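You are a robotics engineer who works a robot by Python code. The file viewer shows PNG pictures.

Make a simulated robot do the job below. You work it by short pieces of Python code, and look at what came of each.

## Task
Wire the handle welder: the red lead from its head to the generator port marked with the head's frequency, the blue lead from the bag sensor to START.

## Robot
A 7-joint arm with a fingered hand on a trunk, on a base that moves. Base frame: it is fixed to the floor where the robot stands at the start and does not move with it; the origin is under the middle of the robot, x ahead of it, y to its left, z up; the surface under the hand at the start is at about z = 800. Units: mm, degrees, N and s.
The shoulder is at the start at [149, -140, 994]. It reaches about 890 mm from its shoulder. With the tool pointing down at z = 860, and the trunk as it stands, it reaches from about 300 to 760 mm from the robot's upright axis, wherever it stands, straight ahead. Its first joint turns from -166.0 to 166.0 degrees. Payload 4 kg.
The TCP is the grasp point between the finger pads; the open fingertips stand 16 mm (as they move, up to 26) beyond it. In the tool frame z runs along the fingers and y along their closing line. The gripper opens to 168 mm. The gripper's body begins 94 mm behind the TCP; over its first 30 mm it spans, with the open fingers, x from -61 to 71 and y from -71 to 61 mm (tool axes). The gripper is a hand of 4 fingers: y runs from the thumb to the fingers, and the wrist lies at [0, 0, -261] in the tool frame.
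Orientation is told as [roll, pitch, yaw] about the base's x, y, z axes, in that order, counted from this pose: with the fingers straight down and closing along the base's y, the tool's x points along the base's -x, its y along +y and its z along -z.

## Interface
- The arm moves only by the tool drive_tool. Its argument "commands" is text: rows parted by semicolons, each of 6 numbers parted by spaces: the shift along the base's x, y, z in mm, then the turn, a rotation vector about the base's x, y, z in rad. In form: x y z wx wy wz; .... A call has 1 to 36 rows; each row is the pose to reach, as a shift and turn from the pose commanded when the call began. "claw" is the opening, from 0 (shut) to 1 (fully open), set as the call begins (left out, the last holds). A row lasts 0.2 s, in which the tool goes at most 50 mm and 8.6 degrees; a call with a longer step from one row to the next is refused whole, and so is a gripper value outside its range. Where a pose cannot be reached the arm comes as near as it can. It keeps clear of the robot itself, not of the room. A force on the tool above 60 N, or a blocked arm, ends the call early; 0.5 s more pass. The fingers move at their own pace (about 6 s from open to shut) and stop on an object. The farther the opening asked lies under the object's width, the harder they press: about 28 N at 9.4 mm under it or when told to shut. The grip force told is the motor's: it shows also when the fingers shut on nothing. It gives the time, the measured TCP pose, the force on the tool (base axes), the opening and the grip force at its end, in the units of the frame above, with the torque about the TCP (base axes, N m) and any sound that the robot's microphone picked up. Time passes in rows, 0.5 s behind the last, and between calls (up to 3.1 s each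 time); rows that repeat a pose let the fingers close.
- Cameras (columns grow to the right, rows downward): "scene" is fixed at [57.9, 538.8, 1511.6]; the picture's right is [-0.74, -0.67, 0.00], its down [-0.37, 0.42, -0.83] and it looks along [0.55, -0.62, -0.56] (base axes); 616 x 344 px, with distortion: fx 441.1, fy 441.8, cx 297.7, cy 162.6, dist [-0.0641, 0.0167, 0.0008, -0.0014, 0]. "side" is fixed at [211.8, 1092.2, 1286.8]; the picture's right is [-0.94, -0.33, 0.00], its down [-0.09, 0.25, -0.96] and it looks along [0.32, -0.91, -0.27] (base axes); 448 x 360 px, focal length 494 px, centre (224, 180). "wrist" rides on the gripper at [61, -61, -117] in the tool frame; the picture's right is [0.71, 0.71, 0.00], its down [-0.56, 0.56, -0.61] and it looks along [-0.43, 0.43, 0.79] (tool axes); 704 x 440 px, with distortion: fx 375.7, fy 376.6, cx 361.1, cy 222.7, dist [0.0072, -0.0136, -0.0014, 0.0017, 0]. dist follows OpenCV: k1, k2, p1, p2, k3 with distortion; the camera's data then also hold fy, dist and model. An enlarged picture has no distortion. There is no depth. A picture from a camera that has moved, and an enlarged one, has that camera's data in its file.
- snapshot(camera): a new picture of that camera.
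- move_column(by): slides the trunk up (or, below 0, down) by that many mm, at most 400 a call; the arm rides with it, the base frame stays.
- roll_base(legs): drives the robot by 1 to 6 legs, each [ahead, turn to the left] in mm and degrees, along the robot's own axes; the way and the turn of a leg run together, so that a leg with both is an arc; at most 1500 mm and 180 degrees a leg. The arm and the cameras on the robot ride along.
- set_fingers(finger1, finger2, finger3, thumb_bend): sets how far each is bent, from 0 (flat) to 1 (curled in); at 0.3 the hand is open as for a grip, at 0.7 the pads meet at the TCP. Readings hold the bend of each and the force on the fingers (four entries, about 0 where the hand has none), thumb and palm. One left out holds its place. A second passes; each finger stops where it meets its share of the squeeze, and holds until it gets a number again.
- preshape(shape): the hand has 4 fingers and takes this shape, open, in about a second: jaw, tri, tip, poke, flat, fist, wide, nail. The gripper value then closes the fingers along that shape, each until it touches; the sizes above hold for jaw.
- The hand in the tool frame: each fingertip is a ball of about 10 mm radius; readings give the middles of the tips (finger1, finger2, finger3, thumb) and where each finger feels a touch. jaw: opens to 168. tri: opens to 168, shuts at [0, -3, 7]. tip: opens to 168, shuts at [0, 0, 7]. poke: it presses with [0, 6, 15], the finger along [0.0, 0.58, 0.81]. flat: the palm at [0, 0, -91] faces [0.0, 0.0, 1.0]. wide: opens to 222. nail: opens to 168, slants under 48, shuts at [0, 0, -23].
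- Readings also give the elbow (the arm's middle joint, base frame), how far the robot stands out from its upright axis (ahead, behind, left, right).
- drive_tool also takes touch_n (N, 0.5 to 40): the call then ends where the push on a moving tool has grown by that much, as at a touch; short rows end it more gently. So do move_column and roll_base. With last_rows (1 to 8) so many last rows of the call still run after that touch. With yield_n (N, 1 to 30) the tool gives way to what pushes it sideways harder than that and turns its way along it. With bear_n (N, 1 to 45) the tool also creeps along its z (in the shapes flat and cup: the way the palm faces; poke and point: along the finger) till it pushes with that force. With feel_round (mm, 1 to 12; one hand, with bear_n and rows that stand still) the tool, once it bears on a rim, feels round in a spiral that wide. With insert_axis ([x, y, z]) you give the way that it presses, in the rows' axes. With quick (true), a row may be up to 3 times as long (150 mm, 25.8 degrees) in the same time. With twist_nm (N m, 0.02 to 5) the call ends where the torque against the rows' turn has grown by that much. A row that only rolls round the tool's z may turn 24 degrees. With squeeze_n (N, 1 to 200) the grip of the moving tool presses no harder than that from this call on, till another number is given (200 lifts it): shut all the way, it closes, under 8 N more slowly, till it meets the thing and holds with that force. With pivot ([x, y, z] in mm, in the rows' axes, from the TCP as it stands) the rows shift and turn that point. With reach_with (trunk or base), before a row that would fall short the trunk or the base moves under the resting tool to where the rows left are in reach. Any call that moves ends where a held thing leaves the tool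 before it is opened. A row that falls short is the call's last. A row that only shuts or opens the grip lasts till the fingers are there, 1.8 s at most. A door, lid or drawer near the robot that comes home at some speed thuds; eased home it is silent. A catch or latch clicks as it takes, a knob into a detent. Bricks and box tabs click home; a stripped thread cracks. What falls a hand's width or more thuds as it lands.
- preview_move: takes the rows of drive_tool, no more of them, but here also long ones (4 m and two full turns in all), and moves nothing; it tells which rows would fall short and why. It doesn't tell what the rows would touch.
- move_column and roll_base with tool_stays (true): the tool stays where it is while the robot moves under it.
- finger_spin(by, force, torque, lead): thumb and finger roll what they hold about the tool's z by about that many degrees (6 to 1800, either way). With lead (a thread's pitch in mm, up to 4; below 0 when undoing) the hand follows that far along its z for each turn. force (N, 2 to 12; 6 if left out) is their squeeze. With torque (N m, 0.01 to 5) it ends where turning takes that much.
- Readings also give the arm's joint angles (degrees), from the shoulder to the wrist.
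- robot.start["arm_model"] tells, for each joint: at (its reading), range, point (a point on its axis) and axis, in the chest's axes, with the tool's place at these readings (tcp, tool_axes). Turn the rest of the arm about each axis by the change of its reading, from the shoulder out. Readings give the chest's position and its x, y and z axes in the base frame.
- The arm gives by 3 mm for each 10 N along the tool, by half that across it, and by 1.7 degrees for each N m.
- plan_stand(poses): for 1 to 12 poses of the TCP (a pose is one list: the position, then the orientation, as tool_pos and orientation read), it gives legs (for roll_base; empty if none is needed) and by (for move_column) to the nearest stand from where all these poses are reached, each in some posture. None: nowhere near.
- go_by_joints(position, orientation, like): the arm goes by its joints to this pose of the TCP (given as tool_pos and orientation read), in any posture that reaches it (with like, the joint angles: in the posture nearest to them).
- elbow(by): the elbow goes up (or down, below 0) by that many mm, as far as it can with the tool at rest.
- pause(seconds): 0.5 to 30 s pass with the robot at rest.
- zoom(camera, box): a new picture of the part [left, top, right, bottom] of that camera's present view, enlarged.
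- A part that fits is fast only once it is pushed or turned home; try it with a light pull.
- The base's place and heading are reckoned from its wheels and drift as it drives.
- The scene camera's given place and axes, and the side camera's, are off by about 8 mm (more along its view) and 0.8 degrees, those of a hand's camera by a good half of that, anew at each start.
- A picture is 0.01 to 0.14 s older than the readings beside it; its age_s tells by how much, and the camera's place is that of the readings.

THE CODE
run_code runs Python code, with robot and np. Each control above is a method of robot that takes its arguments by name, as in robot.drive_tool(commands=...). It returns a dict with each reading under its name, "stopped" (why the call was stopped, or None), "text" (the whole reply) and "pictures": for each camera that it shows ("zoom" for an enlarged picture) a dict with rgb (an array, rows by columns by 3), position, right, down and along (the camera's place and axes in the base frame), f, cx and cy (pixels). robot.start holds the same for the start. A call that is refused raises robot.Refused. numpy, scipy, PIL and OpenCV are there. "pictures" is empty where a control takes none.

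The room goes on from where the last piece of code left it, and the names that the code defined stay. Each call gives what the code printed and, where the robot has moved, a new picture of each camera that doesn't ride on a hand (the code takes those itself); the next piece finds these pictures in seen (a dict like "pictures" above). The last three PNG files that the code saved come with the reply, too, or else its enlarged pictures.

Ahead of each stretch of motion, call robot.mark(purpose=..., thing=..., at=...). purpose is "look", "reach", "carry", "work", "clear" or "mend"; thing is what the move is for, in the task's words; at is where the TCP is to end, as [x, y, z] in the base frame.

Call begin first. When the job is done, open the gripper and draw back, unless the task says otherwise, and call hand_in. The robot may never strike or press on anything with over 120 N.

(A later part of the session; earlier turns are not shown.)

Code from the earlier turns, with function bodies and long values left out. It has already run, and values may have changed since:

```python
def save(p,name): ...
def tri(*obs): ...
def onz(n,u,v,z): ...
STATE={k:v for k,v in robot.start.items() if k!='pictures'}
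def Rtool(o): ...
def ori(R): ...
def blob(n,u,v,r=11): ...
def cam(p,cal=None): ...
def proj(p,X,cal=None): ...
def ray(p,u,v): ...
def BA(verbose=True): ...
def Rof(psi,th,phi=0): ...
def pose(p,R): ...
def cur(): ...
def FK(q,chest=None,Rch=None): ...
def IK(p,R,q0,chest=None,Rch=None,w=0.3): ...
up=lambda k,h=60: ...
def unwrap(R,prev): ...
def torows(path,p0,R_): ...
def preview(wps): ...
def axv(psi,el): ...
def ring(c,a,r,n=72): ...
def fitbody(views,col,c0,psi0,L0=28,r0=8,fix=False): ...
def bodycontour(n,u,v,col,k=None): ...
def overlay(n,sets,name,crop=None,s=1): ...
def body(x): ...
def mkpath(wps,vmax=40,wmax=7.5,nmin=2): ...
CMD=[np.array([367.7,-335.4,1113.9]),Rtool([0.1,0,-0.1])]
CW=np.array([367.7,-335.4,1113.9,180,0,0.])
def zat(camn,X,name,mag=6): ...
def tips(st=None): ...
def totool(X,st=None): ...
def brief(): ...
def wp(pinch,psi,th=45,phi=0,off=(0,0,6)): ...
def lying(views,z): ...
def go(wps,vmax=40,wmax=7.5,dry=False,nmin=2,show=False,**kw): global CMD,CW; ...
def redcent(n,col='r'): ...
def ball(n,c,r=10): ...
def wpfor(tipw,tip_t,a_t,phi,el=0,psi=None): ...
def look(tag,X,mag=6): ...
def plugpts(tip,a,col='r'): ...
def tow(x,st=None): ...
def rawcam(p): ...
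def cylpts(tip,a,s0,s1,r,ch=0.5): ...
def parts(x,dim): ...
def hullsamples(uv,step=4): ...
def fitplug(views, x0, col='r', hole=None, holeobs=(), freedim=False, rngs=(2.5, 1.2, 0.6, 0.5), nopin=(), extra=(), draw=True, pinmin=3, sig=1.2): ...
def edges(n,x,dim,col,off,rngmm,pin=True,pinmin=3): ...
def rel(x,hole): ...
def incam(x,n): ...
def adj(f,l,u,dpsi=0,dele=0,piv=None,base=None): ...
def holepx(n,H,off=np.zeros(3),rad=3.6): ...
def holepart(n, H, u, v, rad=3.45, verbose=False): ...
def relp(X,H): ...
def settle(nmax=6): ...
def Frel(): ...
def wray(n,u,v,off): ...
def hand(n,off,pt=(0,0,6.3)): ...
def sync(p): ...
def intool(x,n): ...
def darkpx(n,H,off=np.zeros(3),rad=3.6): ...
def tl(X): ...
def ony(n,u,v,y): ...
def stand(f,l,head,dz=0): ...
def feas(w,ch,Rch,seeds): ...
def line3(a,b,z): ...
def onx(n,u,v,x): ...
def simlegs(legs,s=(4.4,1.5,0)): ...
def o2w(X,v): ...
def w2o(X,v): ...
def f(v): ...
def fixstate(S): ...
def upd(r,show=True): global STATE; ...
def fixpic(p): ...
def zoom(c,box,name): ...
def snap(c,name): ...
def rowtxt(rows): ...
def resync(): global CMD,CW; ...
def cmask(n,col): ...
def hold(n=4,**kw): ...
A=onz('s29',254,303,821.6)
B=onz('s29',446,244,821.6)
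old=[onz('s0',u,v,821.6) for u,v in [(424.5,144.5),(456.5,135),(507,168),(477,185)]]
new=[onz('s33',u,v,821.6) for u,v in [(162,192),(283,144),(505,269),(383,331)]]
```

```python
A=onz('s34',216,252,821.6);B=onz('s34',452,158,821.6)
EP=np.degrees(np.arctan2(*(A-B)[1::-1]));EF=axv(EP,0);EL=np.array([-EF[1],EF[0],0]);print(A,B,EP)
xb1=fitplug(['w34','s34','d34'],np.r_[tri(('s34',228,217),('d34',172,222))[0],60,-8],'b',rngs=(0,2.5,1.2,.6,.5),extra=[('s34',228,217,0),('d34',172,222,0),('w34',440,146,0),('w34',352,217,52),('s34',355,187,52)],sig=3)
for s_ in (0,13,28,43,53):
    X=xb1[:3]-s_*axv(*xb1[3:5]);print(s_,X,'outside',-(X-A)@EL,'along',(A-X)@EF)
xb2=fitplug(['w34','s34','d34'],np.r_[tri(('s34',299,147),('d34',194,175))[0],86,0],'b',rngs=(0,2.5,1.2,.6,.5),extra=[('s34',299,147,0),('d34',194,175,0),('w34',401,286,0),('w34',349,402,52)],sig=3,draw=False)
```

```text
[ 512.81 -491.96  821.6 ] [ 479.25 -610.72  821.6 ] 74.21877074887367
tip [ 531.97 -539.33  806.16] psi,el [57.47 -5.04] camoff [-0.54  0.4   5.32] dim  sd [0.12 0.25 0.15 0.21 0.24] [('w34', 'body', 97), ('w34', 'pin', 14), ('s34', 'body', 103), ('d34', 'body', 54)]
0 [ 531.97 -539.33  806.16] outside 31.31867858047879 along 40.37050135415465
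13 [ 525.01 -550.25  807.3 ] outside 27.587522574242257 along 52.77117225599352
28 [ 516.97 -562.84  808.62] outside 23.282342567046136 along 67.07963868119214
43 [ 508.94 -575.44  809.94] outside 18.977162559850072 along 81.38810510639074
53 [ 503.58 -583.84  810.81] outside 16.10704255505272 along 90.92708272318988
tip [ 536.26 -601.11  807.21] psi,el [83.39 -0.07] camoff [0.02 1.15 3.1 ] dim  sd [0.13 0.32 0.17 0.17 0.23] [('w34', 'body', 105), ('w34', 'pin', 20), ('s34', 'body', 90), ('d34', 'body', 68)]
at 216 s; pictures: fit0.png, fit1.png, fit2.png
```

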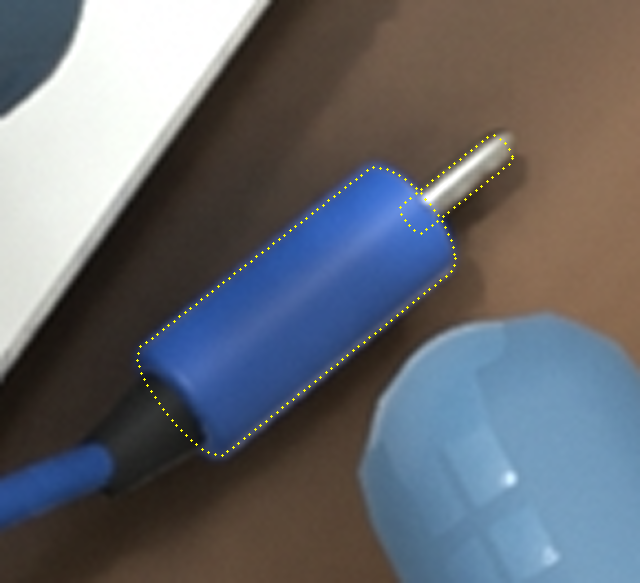

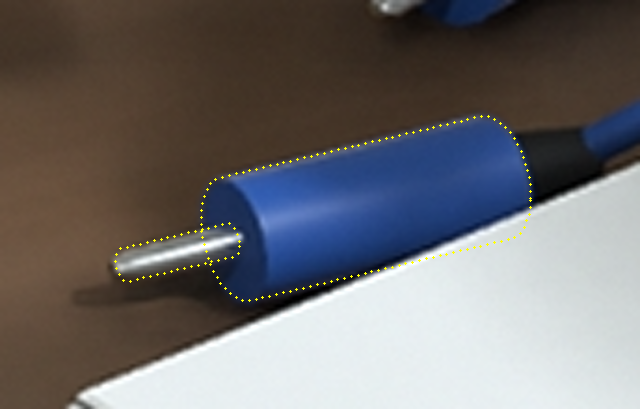

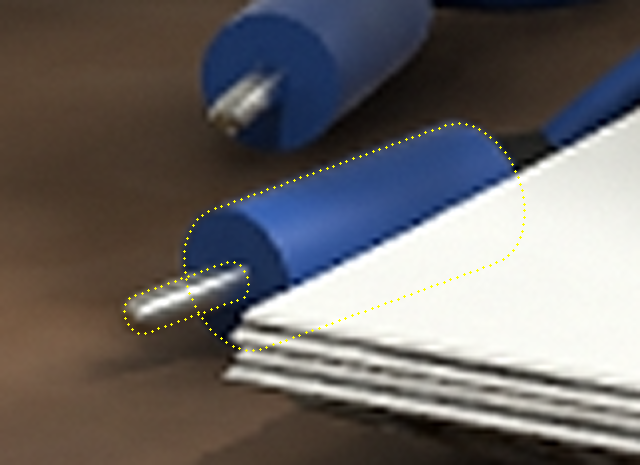

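```python
mc=onz('w34',428,64,814.5);print('middle bundle corner: outside',-(mc-A)@EL,'along',(A-mc)@EF)
F3=np.array(STATE['fingertips'][2])
def ep(al,out,z): X=A-al*EF-out*EL;X[2]=z;return X
w=wp(ep(45,17,836),70,25,10,F3)
robot.mark(purpose='mend',thing='blue lead plug',at=[float(v) for v in w[:3]])
go([CW+[0,0,22,0,0,0],wp(ep(55,12,848),70,26,10,F3),w],vmax=16,wmax=4);print(tips(),ep(45,17,836))
snap('wrist','w35');zat('scene',[520,-560,815],'s35',8);zat('side',[520,-560,815],'d35',10)
```

```text
middle bundle corner: outside 4.96950836400225 along 21.12228467527121
Traceback (most recent call last):
  File "code112", line 7, in <module>
    go([CW+[0,0,22,0,0,0],wp(ep(55,12,848),70,26,10,F3),w],vmax=16,wmax=4);print(tips(),ep(45,17,836))
    ~~^^^^^^^^^^^^^^^^^^^^^^^^^^^^^^^^^^^^^^^^^^^^^^^^^^^^^^^^^^^^^^^^^^^^
  File "code29", line 8, in go
    if not pv.startswith('every row'): raise RuntimeError(pv)
                                       ^^^^^^^^^^^^^^^^^^^^^^
RuntimeError: would fall short: row 2 (row 2: joint 5 at its end (1 is at the shoulder); short by 10.0 mm and 0.0 degrees; another posture of the arm reaches the last pose; with reach_with the robot looks for a place from which the rows are in reach)
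fingertips at the last pose, as now bent (base frame): [[602.0, -368.0, 954.0], [577.0, -472.0, 871.0], [519.0, -537.0, 836.0], [529.0, -455.0, 880.0]]
at 216 s; pictures: scene, side
```

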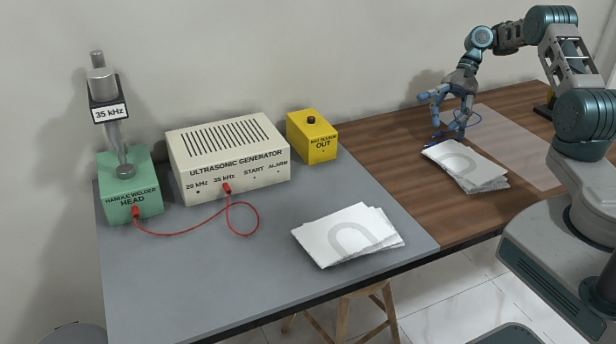

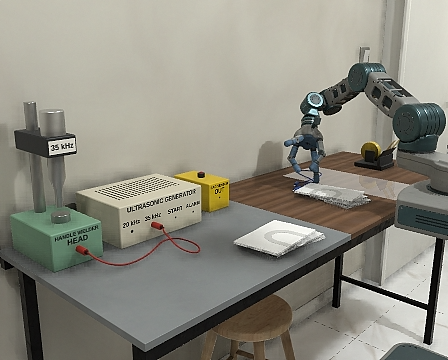

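```python
f3=tips()[2];print(f3)
go([wp(f3+[0,0,20],73,32,13,F3),wp(ep(55,12,848),70,26,10,F3),w],vmax=16,wmax=4);print(tips(),ep(45,17,836))
snap('wrist','w35');zat('scene',[520,-560,815],'s35',8);zat('side',[520,-560,815],'d35',10)
```

```text
[ 461.76 -631.45  824.9 ]
t 218.2 pos [549.9, -471.0, 881.6] ori [-11.2, 24.8, -114.51] F [-0.5, 0.1, -1.0] None T [0.0, -0.01, 0.01] 
  bend [0.0, 0.62, 0.31, 0.62] ff [0.0, 0.1, 0.0, 0.0, 0.0, 0.0] tips [[130.7, -0.1, -19.3], [-0.6, 25.8, 6.7], [-89.8, -0.1, 9.2], [0.3, -26.5, 7.2]] q [24.9, -27.1, 37.3, 93.0, -43.5, 52.2, 35.6] stop None
  > opening: 121.6
  > grasp_force: 0.0
[[ 599.14 -371.79  953.63]
 [ 573.53 -477.03  870.83]
 [ 515.93 -540.95  835.76]
 [ 525.42 -458.66  879.99]] [ 516.93 -539.89  836.  ]
at 218 s; pictures: scene, side, w35.png, s35.png, d35.png
```

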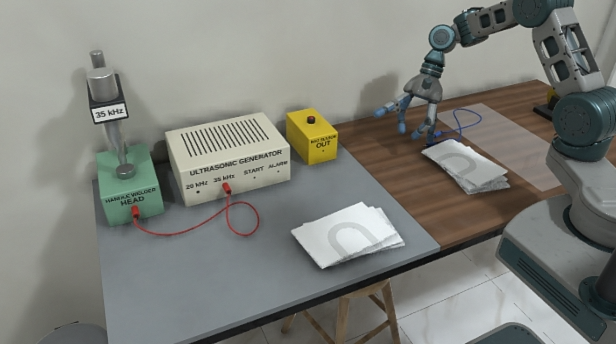

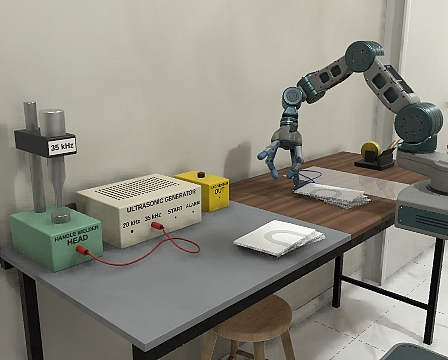

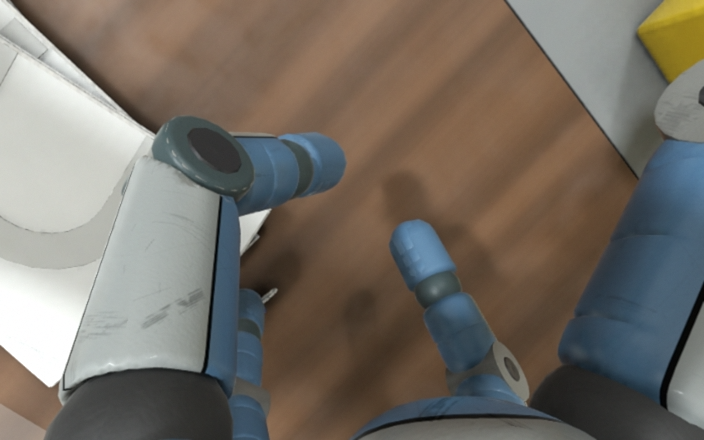

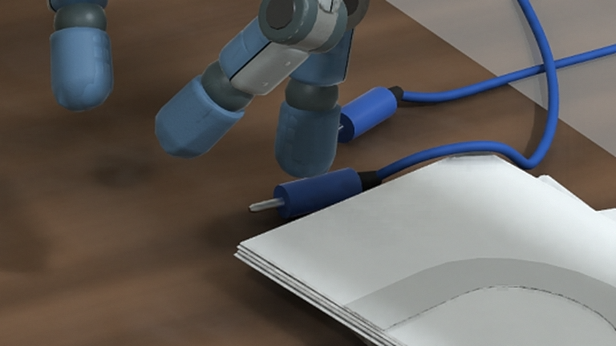

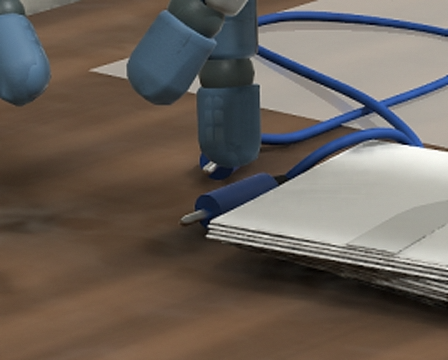

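```python
X,e=tri(('s35',305,148),('d35',229,139));print(X,e,'out',-(X-A)@EL,'along',(A-X)@EF)
r=go([wp(ep(44,17,814.0),70,25,10,F3)],vmax=4,touch_n=3)
if not r['stopped']:
    go([wp(ep(56,22,814.0),70,25,10,F3),wp(ep(60,37,814.0),70,25,10,F3)],vmax=4,touch_n=4)
snap('wrist','w35');zat('scene',[520,-560,815],'s35',8);zat('side',[520,-560,815],'d35',10)
```

```text
[ 517.87 -545.55  835.36] [0.03 0.03] out 19.44564520763061 along 50.19113238842891
t 220.2 pos [550.1, -470.4, 859.1] ori [-11.3, 24.6, -114.51] F [0.0, 1.1, -0.5] None T [-0.03, 0.03, -0.01] 
  bend [0.0, 0.62, 0.31, 0.62] ff [0.0, 0.0, 0.1, 0.1, 0.1, 0.0] tips [[130.7, -0.1, -19.3], [-0.6, 25.8, 6.7], [-89.8, -0.1, 9.2], [0.3, -26.5, 7.2]] q [25.1, -28.0, 39.5, 93.9, -40.7, 49.5, 32.7] stop None
  > opening: 121.6
  > grasp_force: 0.4
t 222.6 pos [566.2, -490.0, 859.3] ori [-11.3, 24.6, -114.51] F [0.2, 0.1, -0.8] None T [0.03, 0.02, 0.03] 
  bend [0.0, 0.62, 0.31, 0.62] ff [0.0, 0.0, 0.1, 0.1, 0.0, 0.1] tips [[130.7, -0.1, -19.3], [-0.6, 25.8, 6.7], [-89.8, -0.1, 9.2], [0.3, -26.5, 7.2]] q [23.6, -23.7, 43.3, 87.1, -43.6, 52.9, 33.6] stop None
  > opening: 121.6
  > grasp_force: 0.1
at 223 s; pictures: scene, side, w35.png, s35.png, d35.png
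```

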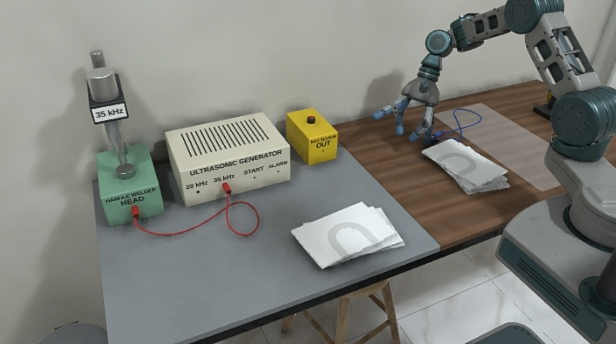

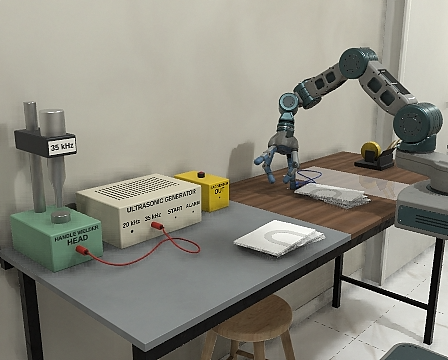

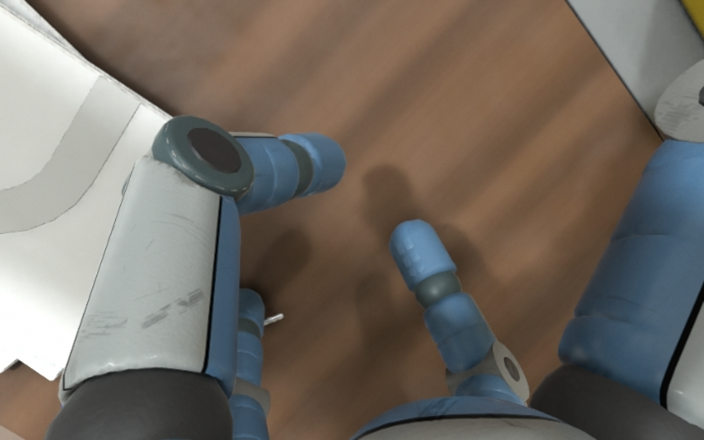

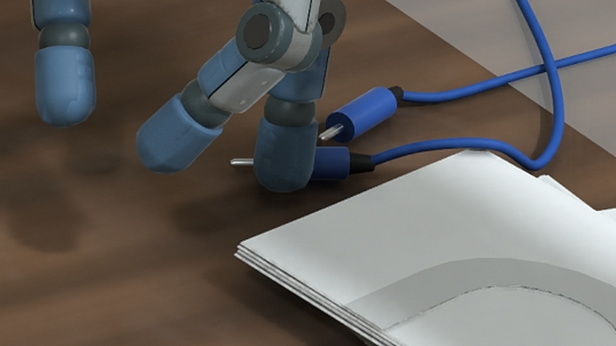

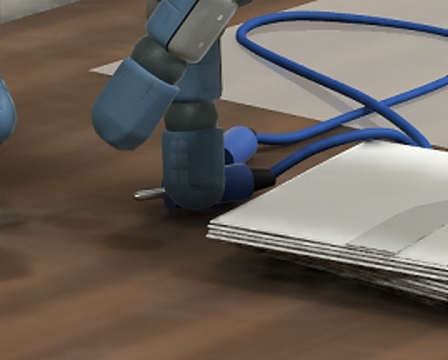

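```python
f3=ep(60,37,814.0)
go([wp(f3+[-2,3,25],70,25,10,F3),[545,-560,890,50,10,0]],vmax=16,wmax=5,squeeze_n=200)
print(tips())
upd(robot.set_fingers(finger1=0.0,finger3=1.0,finger2=0.63,thumb_bend=0.63),False);brief()
snap('wrist','w36');zat('scene',[530,-585,815],'s36',8);zat('side',[530,-585,815],'d36',10)
```

```text
t 224.8 pos [544.1, -561.1, 890.2] ori [-0.4, 10.3, -130.21] F [-0.6, -0.1, -0.8] None T [0.0, -0.03, -0.01] 
  bend [0.0, 0.62, 0.31, 0.62] ff [0.1, 0.1, 0.1, 0.1, 0.0, 0.0] tips [[126.0, 0.0, -15.2], [-0.6, 25.8, 6.7], [-89.8, -0.1, 9.2], [0.3, -26.5, 7.2]] q [27.6, -32.7, 24.6, 103.7, -14.3, 47.2, 33.0] stop None
  > opening: 116.1
  > grasp_force: 0.0
[[ 622.46 -468.57  927.68]
 [ 564.18 -577.24  883.32]
 [ 488.   -627.21  865.09]
 [ 524.82 -542.78  883.35]]
t 226.1 pos [544.7, -560.5, 890.4] ori [-0.3, 10.2, -129.91] F [0.3, 0.0, 0.2] [-0.01, -0.21, -0.07] T [-0.02, 0.02, 0.02] 
  bend [0.0, 0.63, 0.54, 0.63] ff [0.0, 0.1, 0.1, 0.0, 0.0, 0.1] tips [[126.0, 0.0, -15.2], [-0.4, 24.2, 6.6], [-40.5, -0.5, 13.6], [-0.5, -23.4, 7.4]] q [27.6, -32.8, 24.5, 103.8, -14.2, 47.2, 32.8] stop None
  > opening: 115.4
  > grasp_force: 0.0
at 226 s; pictures: scene, side, w36.png, s36.png, d36.png
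```

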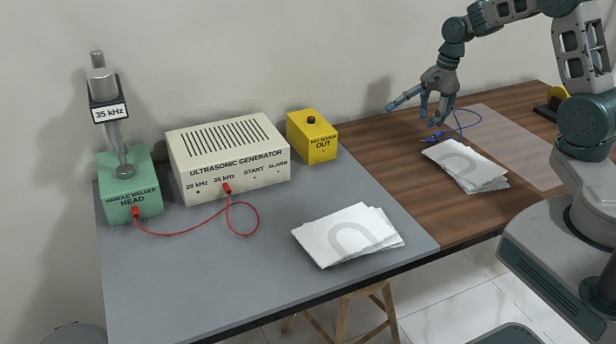

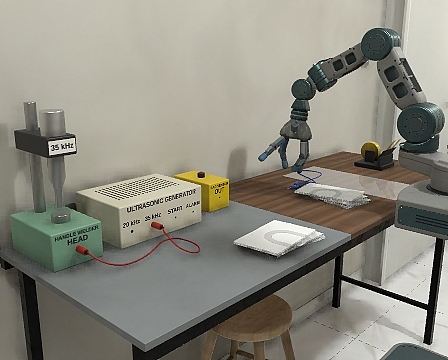

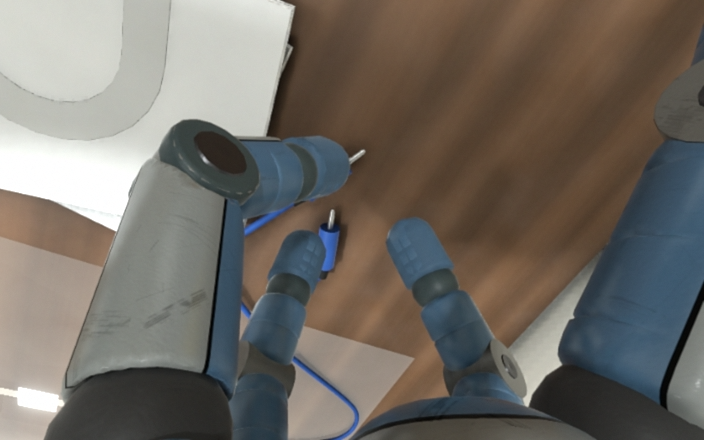

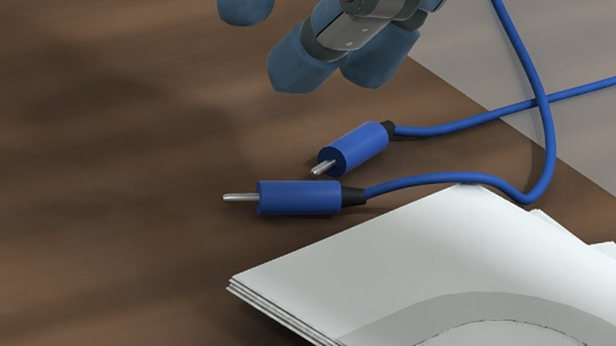

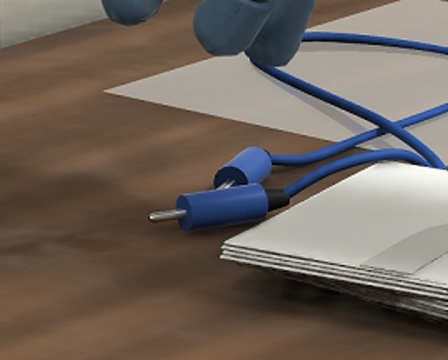

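```python
zoom('wrist',[290,120,410,290],'w36')
xb1=fitplug(['s36','d36'],np.r_[tri(('s36',224,197),('d36',150,218))[0],36,-5],'b',rngs=(0,2.5,1.2,.6,.5),extra=[('s36',224,197,0),('d36',150,218,0),('s36',364,196,52),('d36',288,197,52)],sig=3)
for s_ in (0,13,30,43,53):
    X=xb1[:3]-s_*axv(*xb1[3:5]);print(s_,X,'outside',-(X-A)@EL,'along',(A-X)@EF)
def clear(w,y=21):
    R=Rof(*w[3:]);pts_={'th tip':(0,-y,7),'th mid':(0,-y-6,-3),'th dip':(0,-y-12,-13),'th knuckle':(0,-y-35,-42),'f2 tip':(0,y,7),'f3 knuckle':(-33,0,-42),'f3 base':(-47,0,-95)}
    for k,v in pts_.items():
        X=w[:3]+R@np.array(v,float);print('  ',k,X.round(),'out',round(-(X-A)@EL),'along',round((A-X)@EF),'to b2 tip',np.linalg.norm(X-xb2[:3]).round())
c=xb1[:3]-30*axv(*xb1[3:5]);c[2]=813.3
clear(wp(c,xb1[3],25))
```

```text
tip [ 553.63 -564.11  806.14] psi,el [35.41 -3.77] camoff [0. 0. 0.] dim  sd [0.2  0.37 0.23 0.71 0.39] [('s36', 'body', 115), ('d36', 'body', 102)]
0 [ 553.63 -564.11  806.14] outside 58.89847612402001 along 58.326155805556645
13 [ 543.05 -571.62  806.99] outside 50.7687871735985 along 68.43450450867215
30 [ 529.23 -581.45  808.11] outside 40.13765546920121 along 81.65311435120783
43 [ 518.66 -588.97  808.96] outside 32.0079665187797 along 91.76146305432333
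53 [ 510.52 -594.75  809.62] outside 25.75435963384007 along 99.53711590287374
   th tip [ 517. -564.  812.] out 24 along 68 to b2 tip 42.0
   th mid [ 510. -562.  821.] out 17 along 68 to b2 tip 49.0
   th dip [ 504. -559.  831.] out 9 along 67 to b2 tip 58.0
   th knuckle [ 480. -548.  857.] out -16 along 62 to b2 tip 92.0
   f2 tip [ 542. -598.  812.] out 57 along 94 to b2 tip 8.0
   f3 knuckle [ 488. -611.  843.] out 9 along 121 to b2 tip 60.0
   f3 base [ 460. -631.  885.] out -13 along 148 to b2 tip 113.0
at 226 s; pictures: w36.png, fit0.png, fit1.png
```

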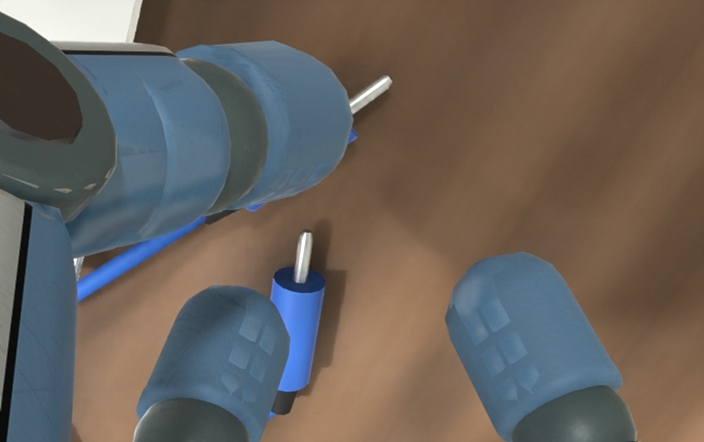

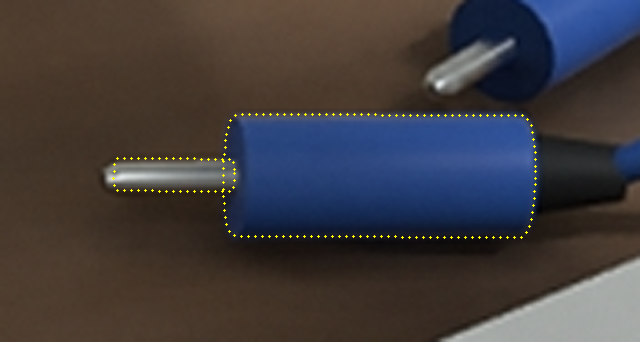

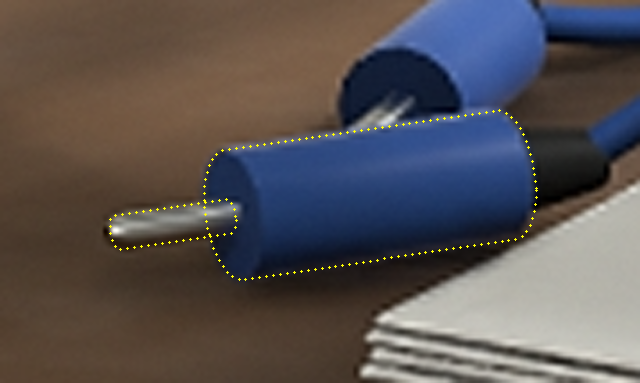

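```python
c=xb1[:3]-24*axv(*xb1[3:5]);c[2]=812.6
w=wp(c,xb1[3],25,0,(0,0,6.8))
robot.mark(purpose='reach',thing='blue lead plug',at=[float(v) for v in w[:3]])
upd(robot.set_fingers(finger2=0.65,thumb_bend=0.65),False);brief()
assert STATE['bend'][2]>0.95
go([w+[0,0,22,0,0,0]],vmax=14,wmax=5,squeeze_n=11)
zoom('wrist',[260,80,460,280],'w37');zat('scene',[530,-585,820],'s37',8);zat('side',[530,-585,820],'d37',10);print(tips(),c)
```

```text
t 227.5 pos [544.7, -560.5, 890.4] ori [-0.3, 10.2, -129.91] F [-0.2, -0.1, -0.1] [0.48, -0.02, 0.05] T [-0.01, -0.04, 0.04] 
  bend [0.0, 0.65, 0.84, 0.65] ff [0.1, 0.0, 0.0, 0.1, 0.0, 0.0] tips [[126.0, 0.0, -15.2], [0.5, 20.0, 6.4], [17.3, -0.2, -15.3], [0.1, -20.0, 6.7]] q [27.6, -32.8, 24.5, 103.8, -14.2, 47.2, 32.8] stop None
  > opening: 114.9
  > grasp_force: 0.1
Traceback (most recent call last):
  File "code117", line 6, in <module>
    assert STATE['bend'][2]>0.95
           ^^^^^^^^^^^^^^^^^^^^^
AssertionError
at 227 s; pictures: scene, side
```

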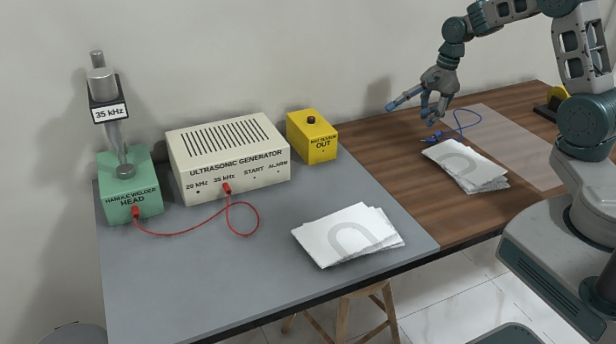

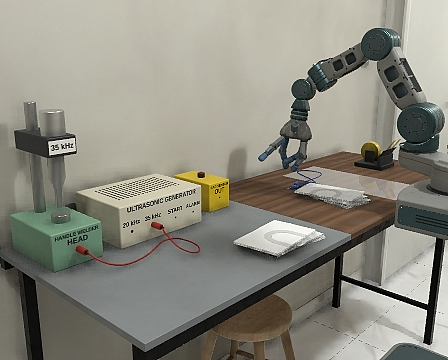

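```python
go([w+[0,0,22,0,0,0]],vmax=14,wmax=5,squeeze_n=11)
zoom('wrist',[260,80,460,280],'w37');zat('scene',[530,-585,820],'s37',8);zat('side',[530,-585,820],'d37',10);print(tips(),c)
```

```text
t 229.0 pos [531.6, -580.1, 839.8] ori [-0.1, 25.1, -144.61] F [-0.2, 0.8, -0.1] None T [-0.01, 0.01, 0.05] 
  bend [0.0, 0.65, 0.89, 0.65] ff [0.0, 0.0, 0.0, 0.1, 0.0, 0.0] tips [[126.0, 0.0, -15.2], [0.5, 20.0, 6.4], [22.8, 0.3, -26.1], [0.1, -20.0, 6.7]] q [38.4, -34.5, 28.8, 115.8, -23.9, 21.5, 39.2] stop None
  > opening: 114.9
  > grasp_force: 0.0
[[ 619.38 -517.78  907.01]
 [ 545.77 -594.55  834.18]
 [ 539.61 -574.84  873.11]
 [ 522.39 -562.1   833.81]] [ 534.11 -577.98  812.6 ]
at 229 s; pictures: scene, side, w37.png, s37.png, d37.png
```

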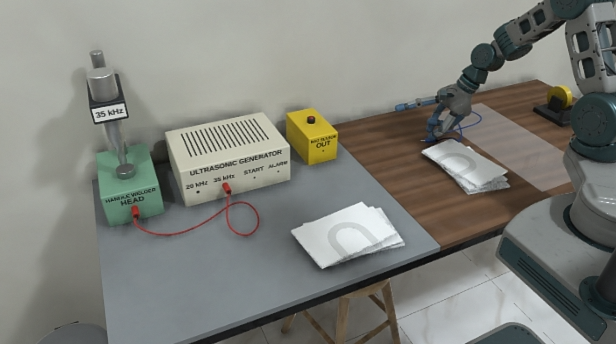

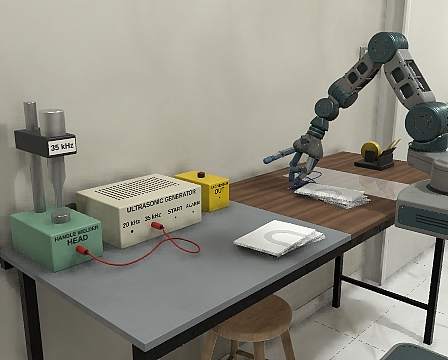

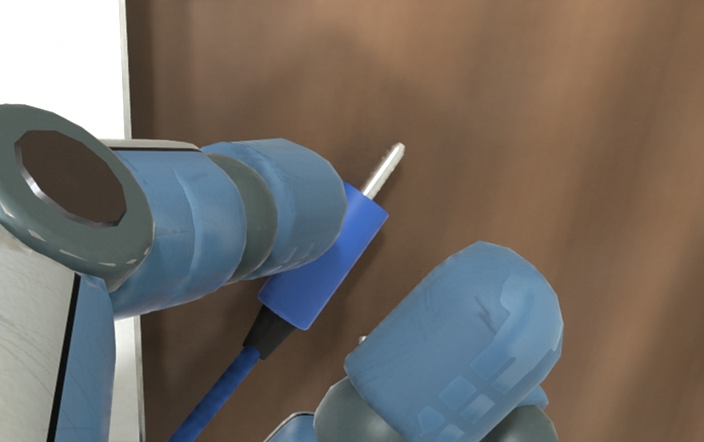

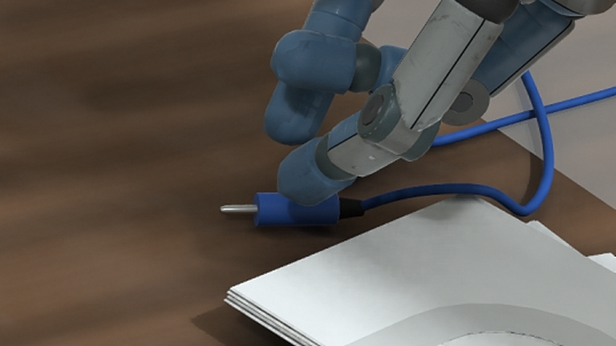

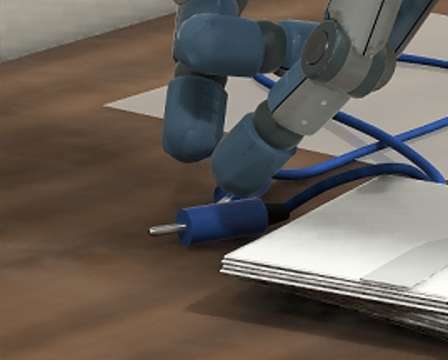

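```python
x37=fitplug(['w37','s37','d37'],xb1[:5],'b',rngs=(0,2,1.2,.6,.5),extra=[('w37',401,146,0),('s37',221,209,0),('d37',150,231,0)],sig=3,draw=False)
th_=tri(('s37',305,178),('d37',242,168),wray('w37',284,203,x37[5:8]));f2_=tri(('s37',291,120),('d37',191,136))
hc=(th_[0]+f2_[0])/2;print(th_,f2_,hc,hand('w37',x37[5:8],(0,0,6.6)))
a=axv(x37[3],0);l=np.array([-a[1],a[0],0])
for X in (hc,hand('w37',x37[5:8],(0,0,6.6)),tips()[[1,3]].mean(0)): print('behind tip',(x37[:3]-X)@a,'left',(X-x37[:3])@l,'z',X[2])
```

```text
tip [ 552.89 -562.67  806.84] psi,el [37.94 -2.62] camoff [0.58 3.55 2.8 ] dim  sd [0.12 0.29 0.17 0.28 0.25] [('w37', 'body', 87), ('w37', 'pin', 26), ('s37', 'body', 89), ('d37', 'body', 109)]
(array([ 521.44, -560.5 ,  833.59]), array([0.29, 0.49, 0.32])) (array([ 546.49, -596.73,  833.49]), array([0.17, 0.17])) [ 533.97 -578.62  833.54] [ 534.03 -578.74  835.7 ]
behind tip 24.73076001582765 left -0.9454555396778216 z 833.5408334807496
behind tip 24.755305826504127 left -1.080123290413877 z 835.6974242132222
behind tip 24.461743761250002 left -0.7836594936138317 z 833.9957932274524
at 229 s; pictures: none, as the robot has not moved
```

```python
go([CW+np.r_[0.9*l+[0,0,-10],2.3,0,0],CW+np.r_[0.9*l+[0,0,-20.8],2.3,0,0]],vmax=4,touch_n=3.5)
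zoom('wrist',[260,80,460,280],'w38');zat('scene',[530,-585,815],'s38',8);zat('side',[530,-585,815],'d38',10);print(tips())
```

```text
t 231.0 pos [531.2, -580.7, 819.3] ori [-0.2, 25.1, -142.31] F [0.0, 0.6, 0.0] None T [0.01, 0.0, -0.02] 
  bend [0.0, 0.65, 0.94, 0.65] ff [0.0, 0.0, 0.0, 0.0, 0.0, 0.1] tips [[126.0, 0.0, -15.2], [0.5, 20.0, 6.4], [24.9, -0.1, -39.4], [0.1, -20.0, 6.7]] q [38.3, -34.1, 32.8, 114.6, -24.2, 19.7, 35.8] stop None
  > opening: 114.9
  > grasp_force: 0.0
[[ 616.42 -514.92  886.51]
 [ 545.94 -594.55  813.65]
 [ 535.84 -577.16  865.54]
 [ 521.26 -563.08  813.34]]
at 231 s; pictures: scene, side, w38.png, s38.png, d38.png
```

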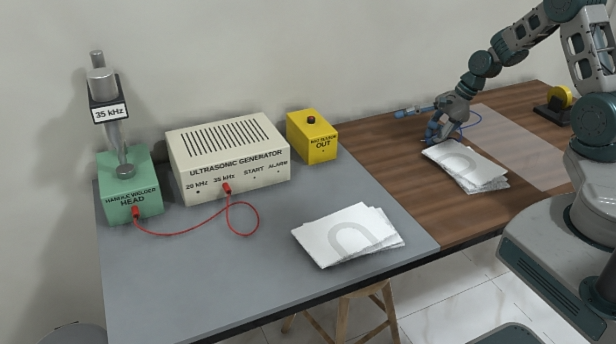

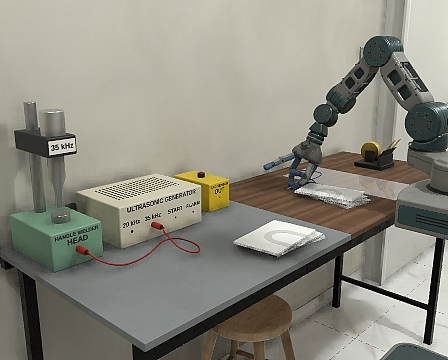

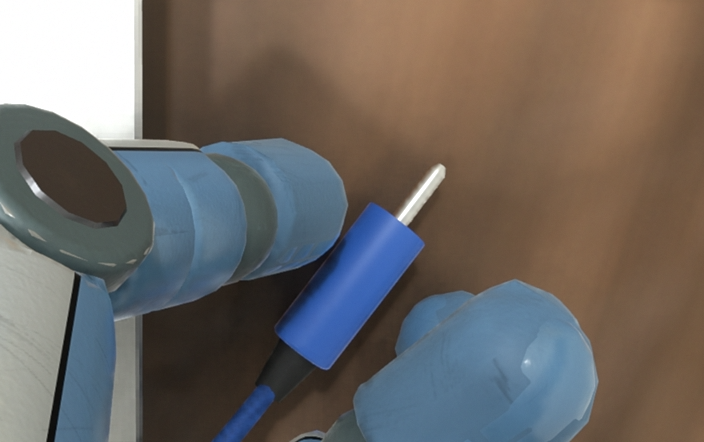

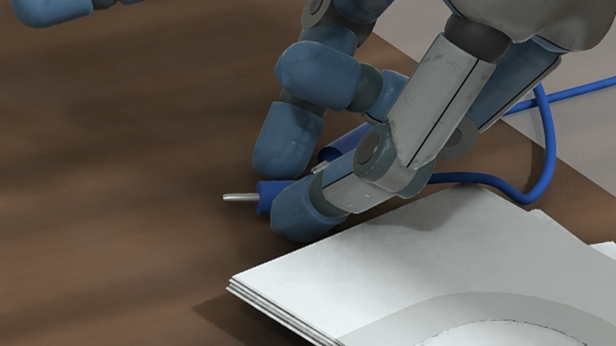

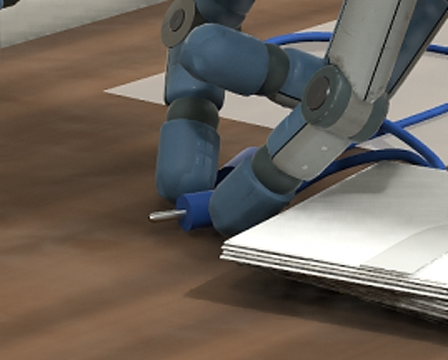

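```python
upd(robot.set_fingers(finger2=0.67,thumb_bend=0.672),False);brief()
go([CW+np.r_[-1.2*a+[0,0,-1.1],0,0,0]],vmax=2,nmin=1)
zoom('wrist',[260,80,460,280],'w38');zat('scene',[530,-585,815],'s38',8);zat('side',[530,-585,815],'d38',10);print(tips())
```

```text
t 232.3 pos [531.1, -580.6, 819.4] ori [-0.2, 25.1, -142.31] F [0.5, 0.0, 0.0] [-0.05, -0.05, -0.11] T [-0.01, 0.01, 0.0] 
  bend [0.0, 0.67, 0.97, 0.67] ff [0.0, 0.0, 0.1, 0.0, 0.0, 0.0] tips [[126.0, 0.0, -15.2], [0.4, 16.2, 6.8], [24.5, 0.1, -46.1], [0.2, -15.7, 6.8]] q [38.4, -34.1, 32.8, 114.6, -24.2, 19.7, 35.8] stop None
  > opening: 114.1
  > grasp_force: 0.0
t 233.5 pos [530.2, -581.1, 818.9] ori [-0.2, 25.1, -142.31] F [0.5, 0.3, -0.1] None T [0.01, 0.01, -0.01] 
  bend [0.0, 0.67, 1.0, 0.66] ff [0.0, 0.5, 0.0, 0.0, 0.1, 0.0] tips [[126.0, 0.0, -15.2], [0.4, 16.2, 6.8], [23.7, 0.3, -52.2], [0.2, -16.0, 6.1]] q [38.5, -34.1, 33.0, 114.7, -24.2, 19.6, 35.6] stop None
  > opening: 114.1
  > grasp_force: 0.2
  > touch: [-, [-6.0, 15.4, 17.9], -, -]
[[ 615.42 -515.32  886.11]
 [ 542.68 -591.9   812.86]
 [ 529.96 -581.9   876.22]
 [ 522.58 -566.74  813.51]]
at 233 s; pictures: scene, side, w38.png, s38.png, d38.png
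```

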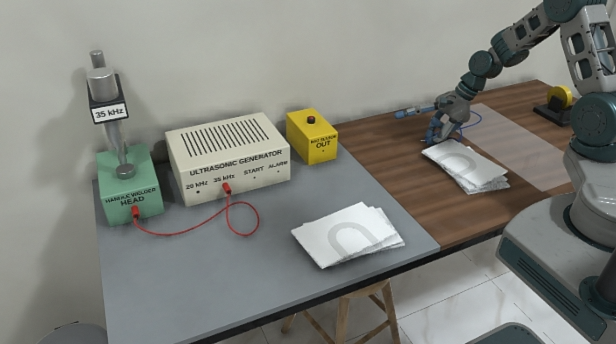

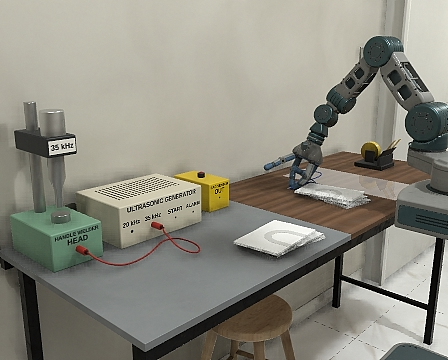

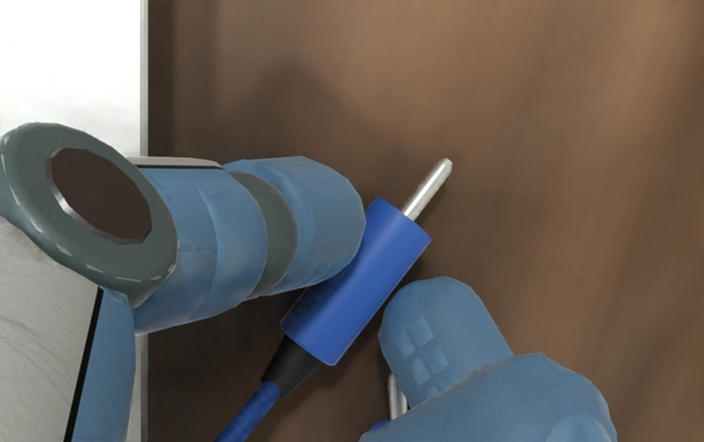

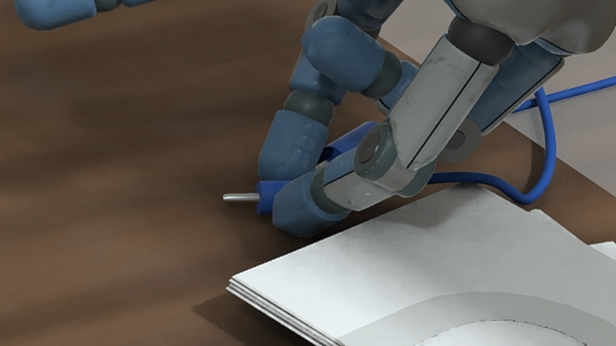

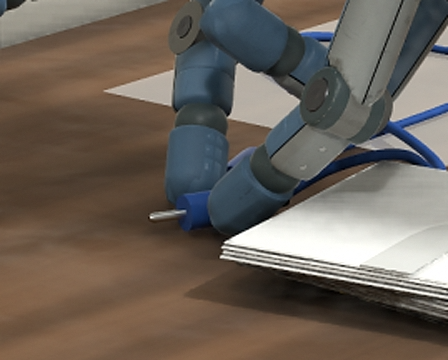

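```python
upd(robot.set_fingers(finger2=0.72,thumb_bend=0.72),False);settle(5);brief();print(tips())
zoom('wrist',[260,80,460,280],'w38');zat('scene',[530,-585,815],'s38',8);zat('side',[530,-585,815],'d38',10)
```

```text
234.7 [0.0, 0.66, 1.0, 0.72] [0.0, 7.7, 0.0, 0.1, 5.8, 0.1] [[-0.3, 17.2, 8.7], [-0.2, -4.4, 4.2]] [-0.45, 0.44, 2.55]
   235.2 [0.0, 0.66, 1.0, 0.75] [0.0, 6.0, 0.0, 0.0, 6.8, 0.0] [[-0.3, 17.2, 8.7], [0.2, -3.3, 3.5]] [-0.69, 0.94, 5.0]
   235.7 [0.0, 0.66, 1.0, 0.75] [0.1, 5.8, 0.1, 0.1, 6.7, 0.0] [[-0.3, 17.2, 8.7], [-0.4, -2.1, 2.3]] [-0.55, 0.86, 5.48]
   236.2 [0.0, 0.66, 1.0, 0.75] [0.0, 5.9, 0.0, 0.0, 6.8, 0.0] [[-0.3, 17.2, 8.7], [-0.4, -2.1, 2.3]] [-0.19, 0.76, 5.0]
t 236.2 pos [530.7, -580.5, 820.8] ori [-0.1, 25.2, -142.31] F [-1.5, 0.9, 5.6] [-0.19, 0.76, 5.0] T [0.02, 0.02, 0.02] 
  bend [0.0, 0.66, 1.0, 0.75] ff [0.0, 5.9, 0.0, 0.0, 6.8, 0.0] tips [[126.0, 0.0, -15.2], [-0.3, 17.2, 8.7], [23.7, 0.3, -52.2], [-0.4, -2.1, 2.3]] q [38.6, -34.1, 32.7, 114.9, -24.3, 19.7, 35.6] stop None
  > opening: 112.2
  > grasp_force: 6.2
  > touch: [-, [-2.5, 10.4, 11.8], -, [-3.8, -0.9, 10.1]]
[[ 615.81 -514.77  888.2 ]
 [ 543.93 -591.99  812.77]
 [ 530.32 -581.29  878.12]
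 [ 529.9  -578.46  818.55]]
at 236 s; pictures: scene, side, w38.png, s38.png, d38.png
```

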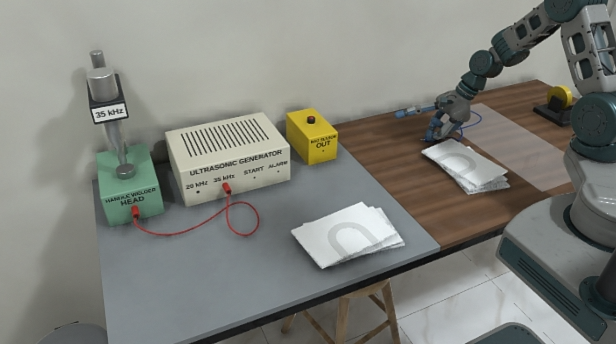

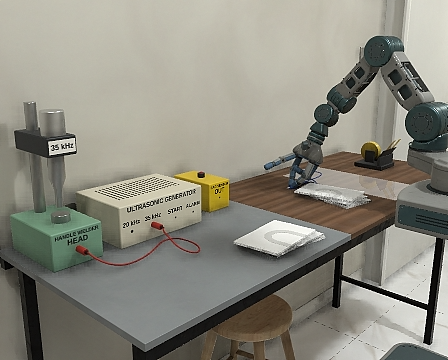

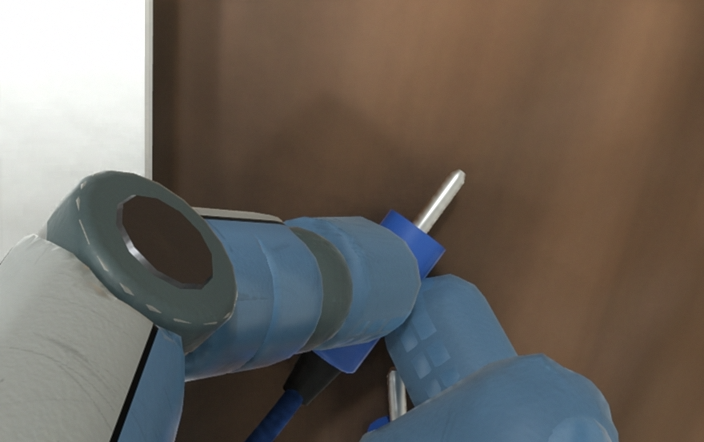

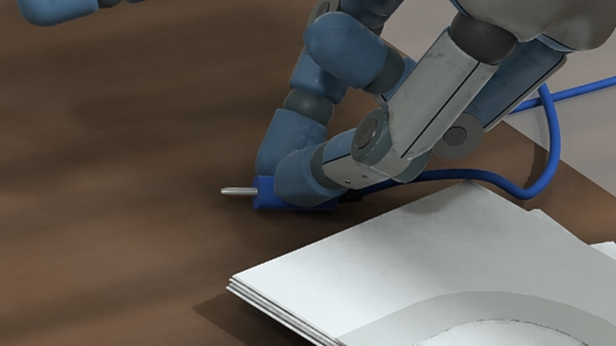

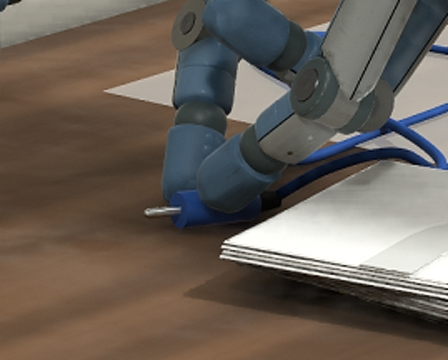

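```python
d=115*axv(42,0)
robot.mark(purpose='mend',thing='blue lead plug',at=[float(v) for v in CW[:3]+d])
WD=CW+np.r_[d+[0,0,1.5],8,0,0]
go([CW+np.r_[d*0.05+[0,0,1.3],0,0,0],WD],vmax=7,wmax=3)
X=tips()[[1,3]].mean(0)
zoom('wrist',[260,80,460,280],'w39');zat('scene',X+[-20,-20,0],'s39',6);zat('side',X+[-20,-20,0],'d39',8)
```

```text
t 240.4 pos [616.6, -502.9, 820.6] ori [-0.1, 25.0, -134.21] F [-1.0, 0.1, 3.4] None T [-0.01, 0.01, 0.04] 
  bend [0.0, 0.65, 1.0, 0.75] ff [0.0, 4.8, 0.0, 0.0, 5.6, 0.0] tips [[126.0, 0.0, -15.2], [-0.3, 17.2, 8.7], [23.7, 0.3, -52.2], [-0.5, -2.2, 2.0]] q [26.3, -32.2, 40.1, 100.2, -24.7, 25.7, 40.7] stop None
  > opening: 112.2
  > grasp_force: 5.3
  > touch: [-, [-2.4, 11.1, 12.5], -, [-2.9, 0.5, 12.0]]
at 240 s; pictures: scene, side, w39.png, s39.png, d39.png
```

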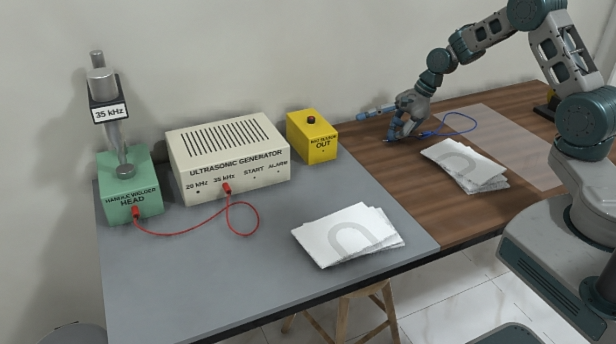

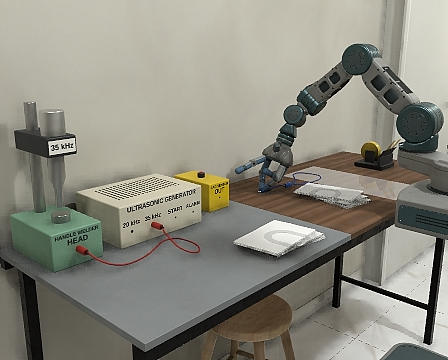

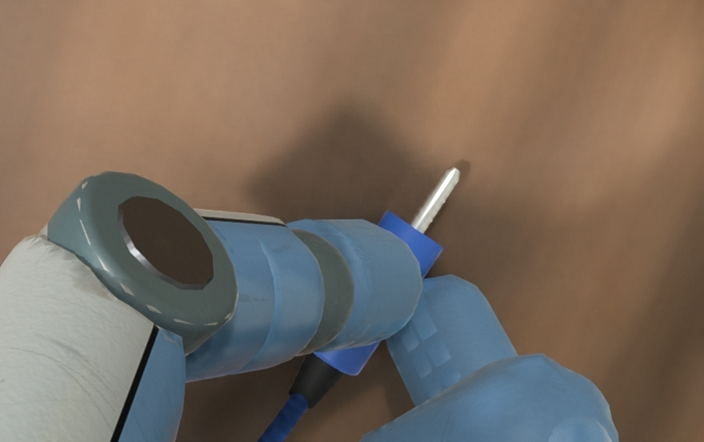

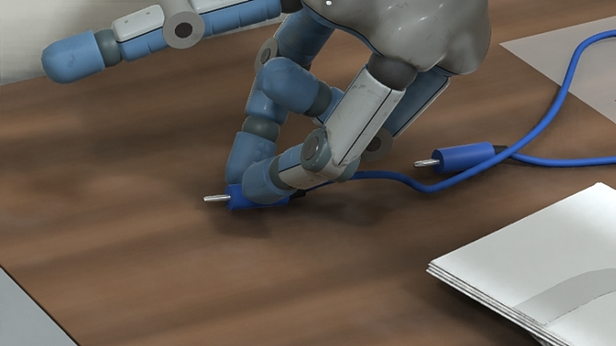

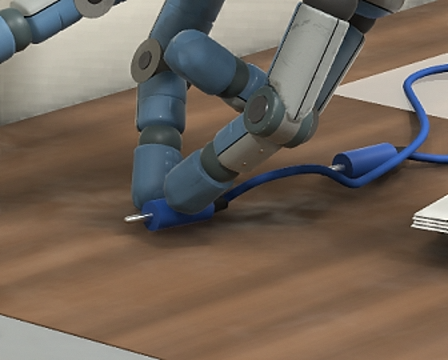

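```python
upd(robot.set_fingers(finger2=0.61,thumb_bend=0.64),False);brief()
c=CMD[0]+CMD[1]@np.array([0,3,6.])
go([wp(c+[0,0,18],46,20,0),[c[0],c[1],862,46,0,0]],vmax=18,wmax=6,squeeze_n=200)
upd(robot.preshape(shape='tip'),False);brief()
zoom('wrist',[230,60,470,260],'w40');zat('scene',c+[-20,-20,0],'s40',6);zat('side',c+[-20,-20,0],'d40',8)
```

```text
t 241.7 pos [616.6, -502.7, 819.8] ori [-0.1, 25.0, -134.31] F [-0.2, 0.6, 1.3] [-0.03, -0.03, 1.16] T [-0.03, -0.04, 0.0] 
  bend [0.0, 0.62, 1.0, 0.64] ff [0.0, 1.6, 0.0, 0.0, 0.0, 0.0] tips [[126.0, 0.0, -15.2], [-0.3, 25.1, 9.0], [23.7, 0.3, -52.2], [0.1, -21.0, 6.0]] q [26.3, -32.2, 40.2, 100.1, -24.7, 25.5, 40.7] stop None
  > opening: 115.0
  > grasp_force: 0.7
  > touch: [-, [-6.2, 26.4, 19.6], -, -]
t 243.3 pos [618.0, -503.4, 862.8] ori [-0.1, 0.0, -133.81] F [0.7, 0.6, -0.1] None T [-0.01, -0.05, 0.03] 
  bend [0.0, 0.61, 1.0, 0.64] ff [0.1, 0.0, 0.0, 0.0, 0.0, 0.0] tips [[126.0, 0.0, -15.2], [-0.2, 27.6, 6.8], [23.7, 0.3, -52.2], [-0.4, -21.7, 6.5]] q [13.2, -31.3, 38.8, 85.2, -0.3, 56.1, 39.1] stop None
  > opening: 115.1
  > grasp_force: 0.1
t 244.2 pos [618.0, -503.4, 862.7] ori [-0.1, -0.1, -133.81] F [0.0, 0.1, -0.1] None T [-0.01, -0.01, -0.01] 
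  bend [0.05, 0.34, 0.07, 0.31] ff [0.0, 0.0, 0.0, 0.0, 0.0, 0.1] tips [[123.4, -0.7, -13.0], [0.5, 84.7, 7.8], [-121.1, 0.0, -9.8], [0.1, -87.8, 7.4]] q [13.2, -31.4, 38.8, 85.2, 0.0, 56.0, 39.0] stop None
  > opening: 162.0
  > grasp_force: 0.0
at 244 s; pictures: scene, side, w40.png, s40.png, d40.png
```

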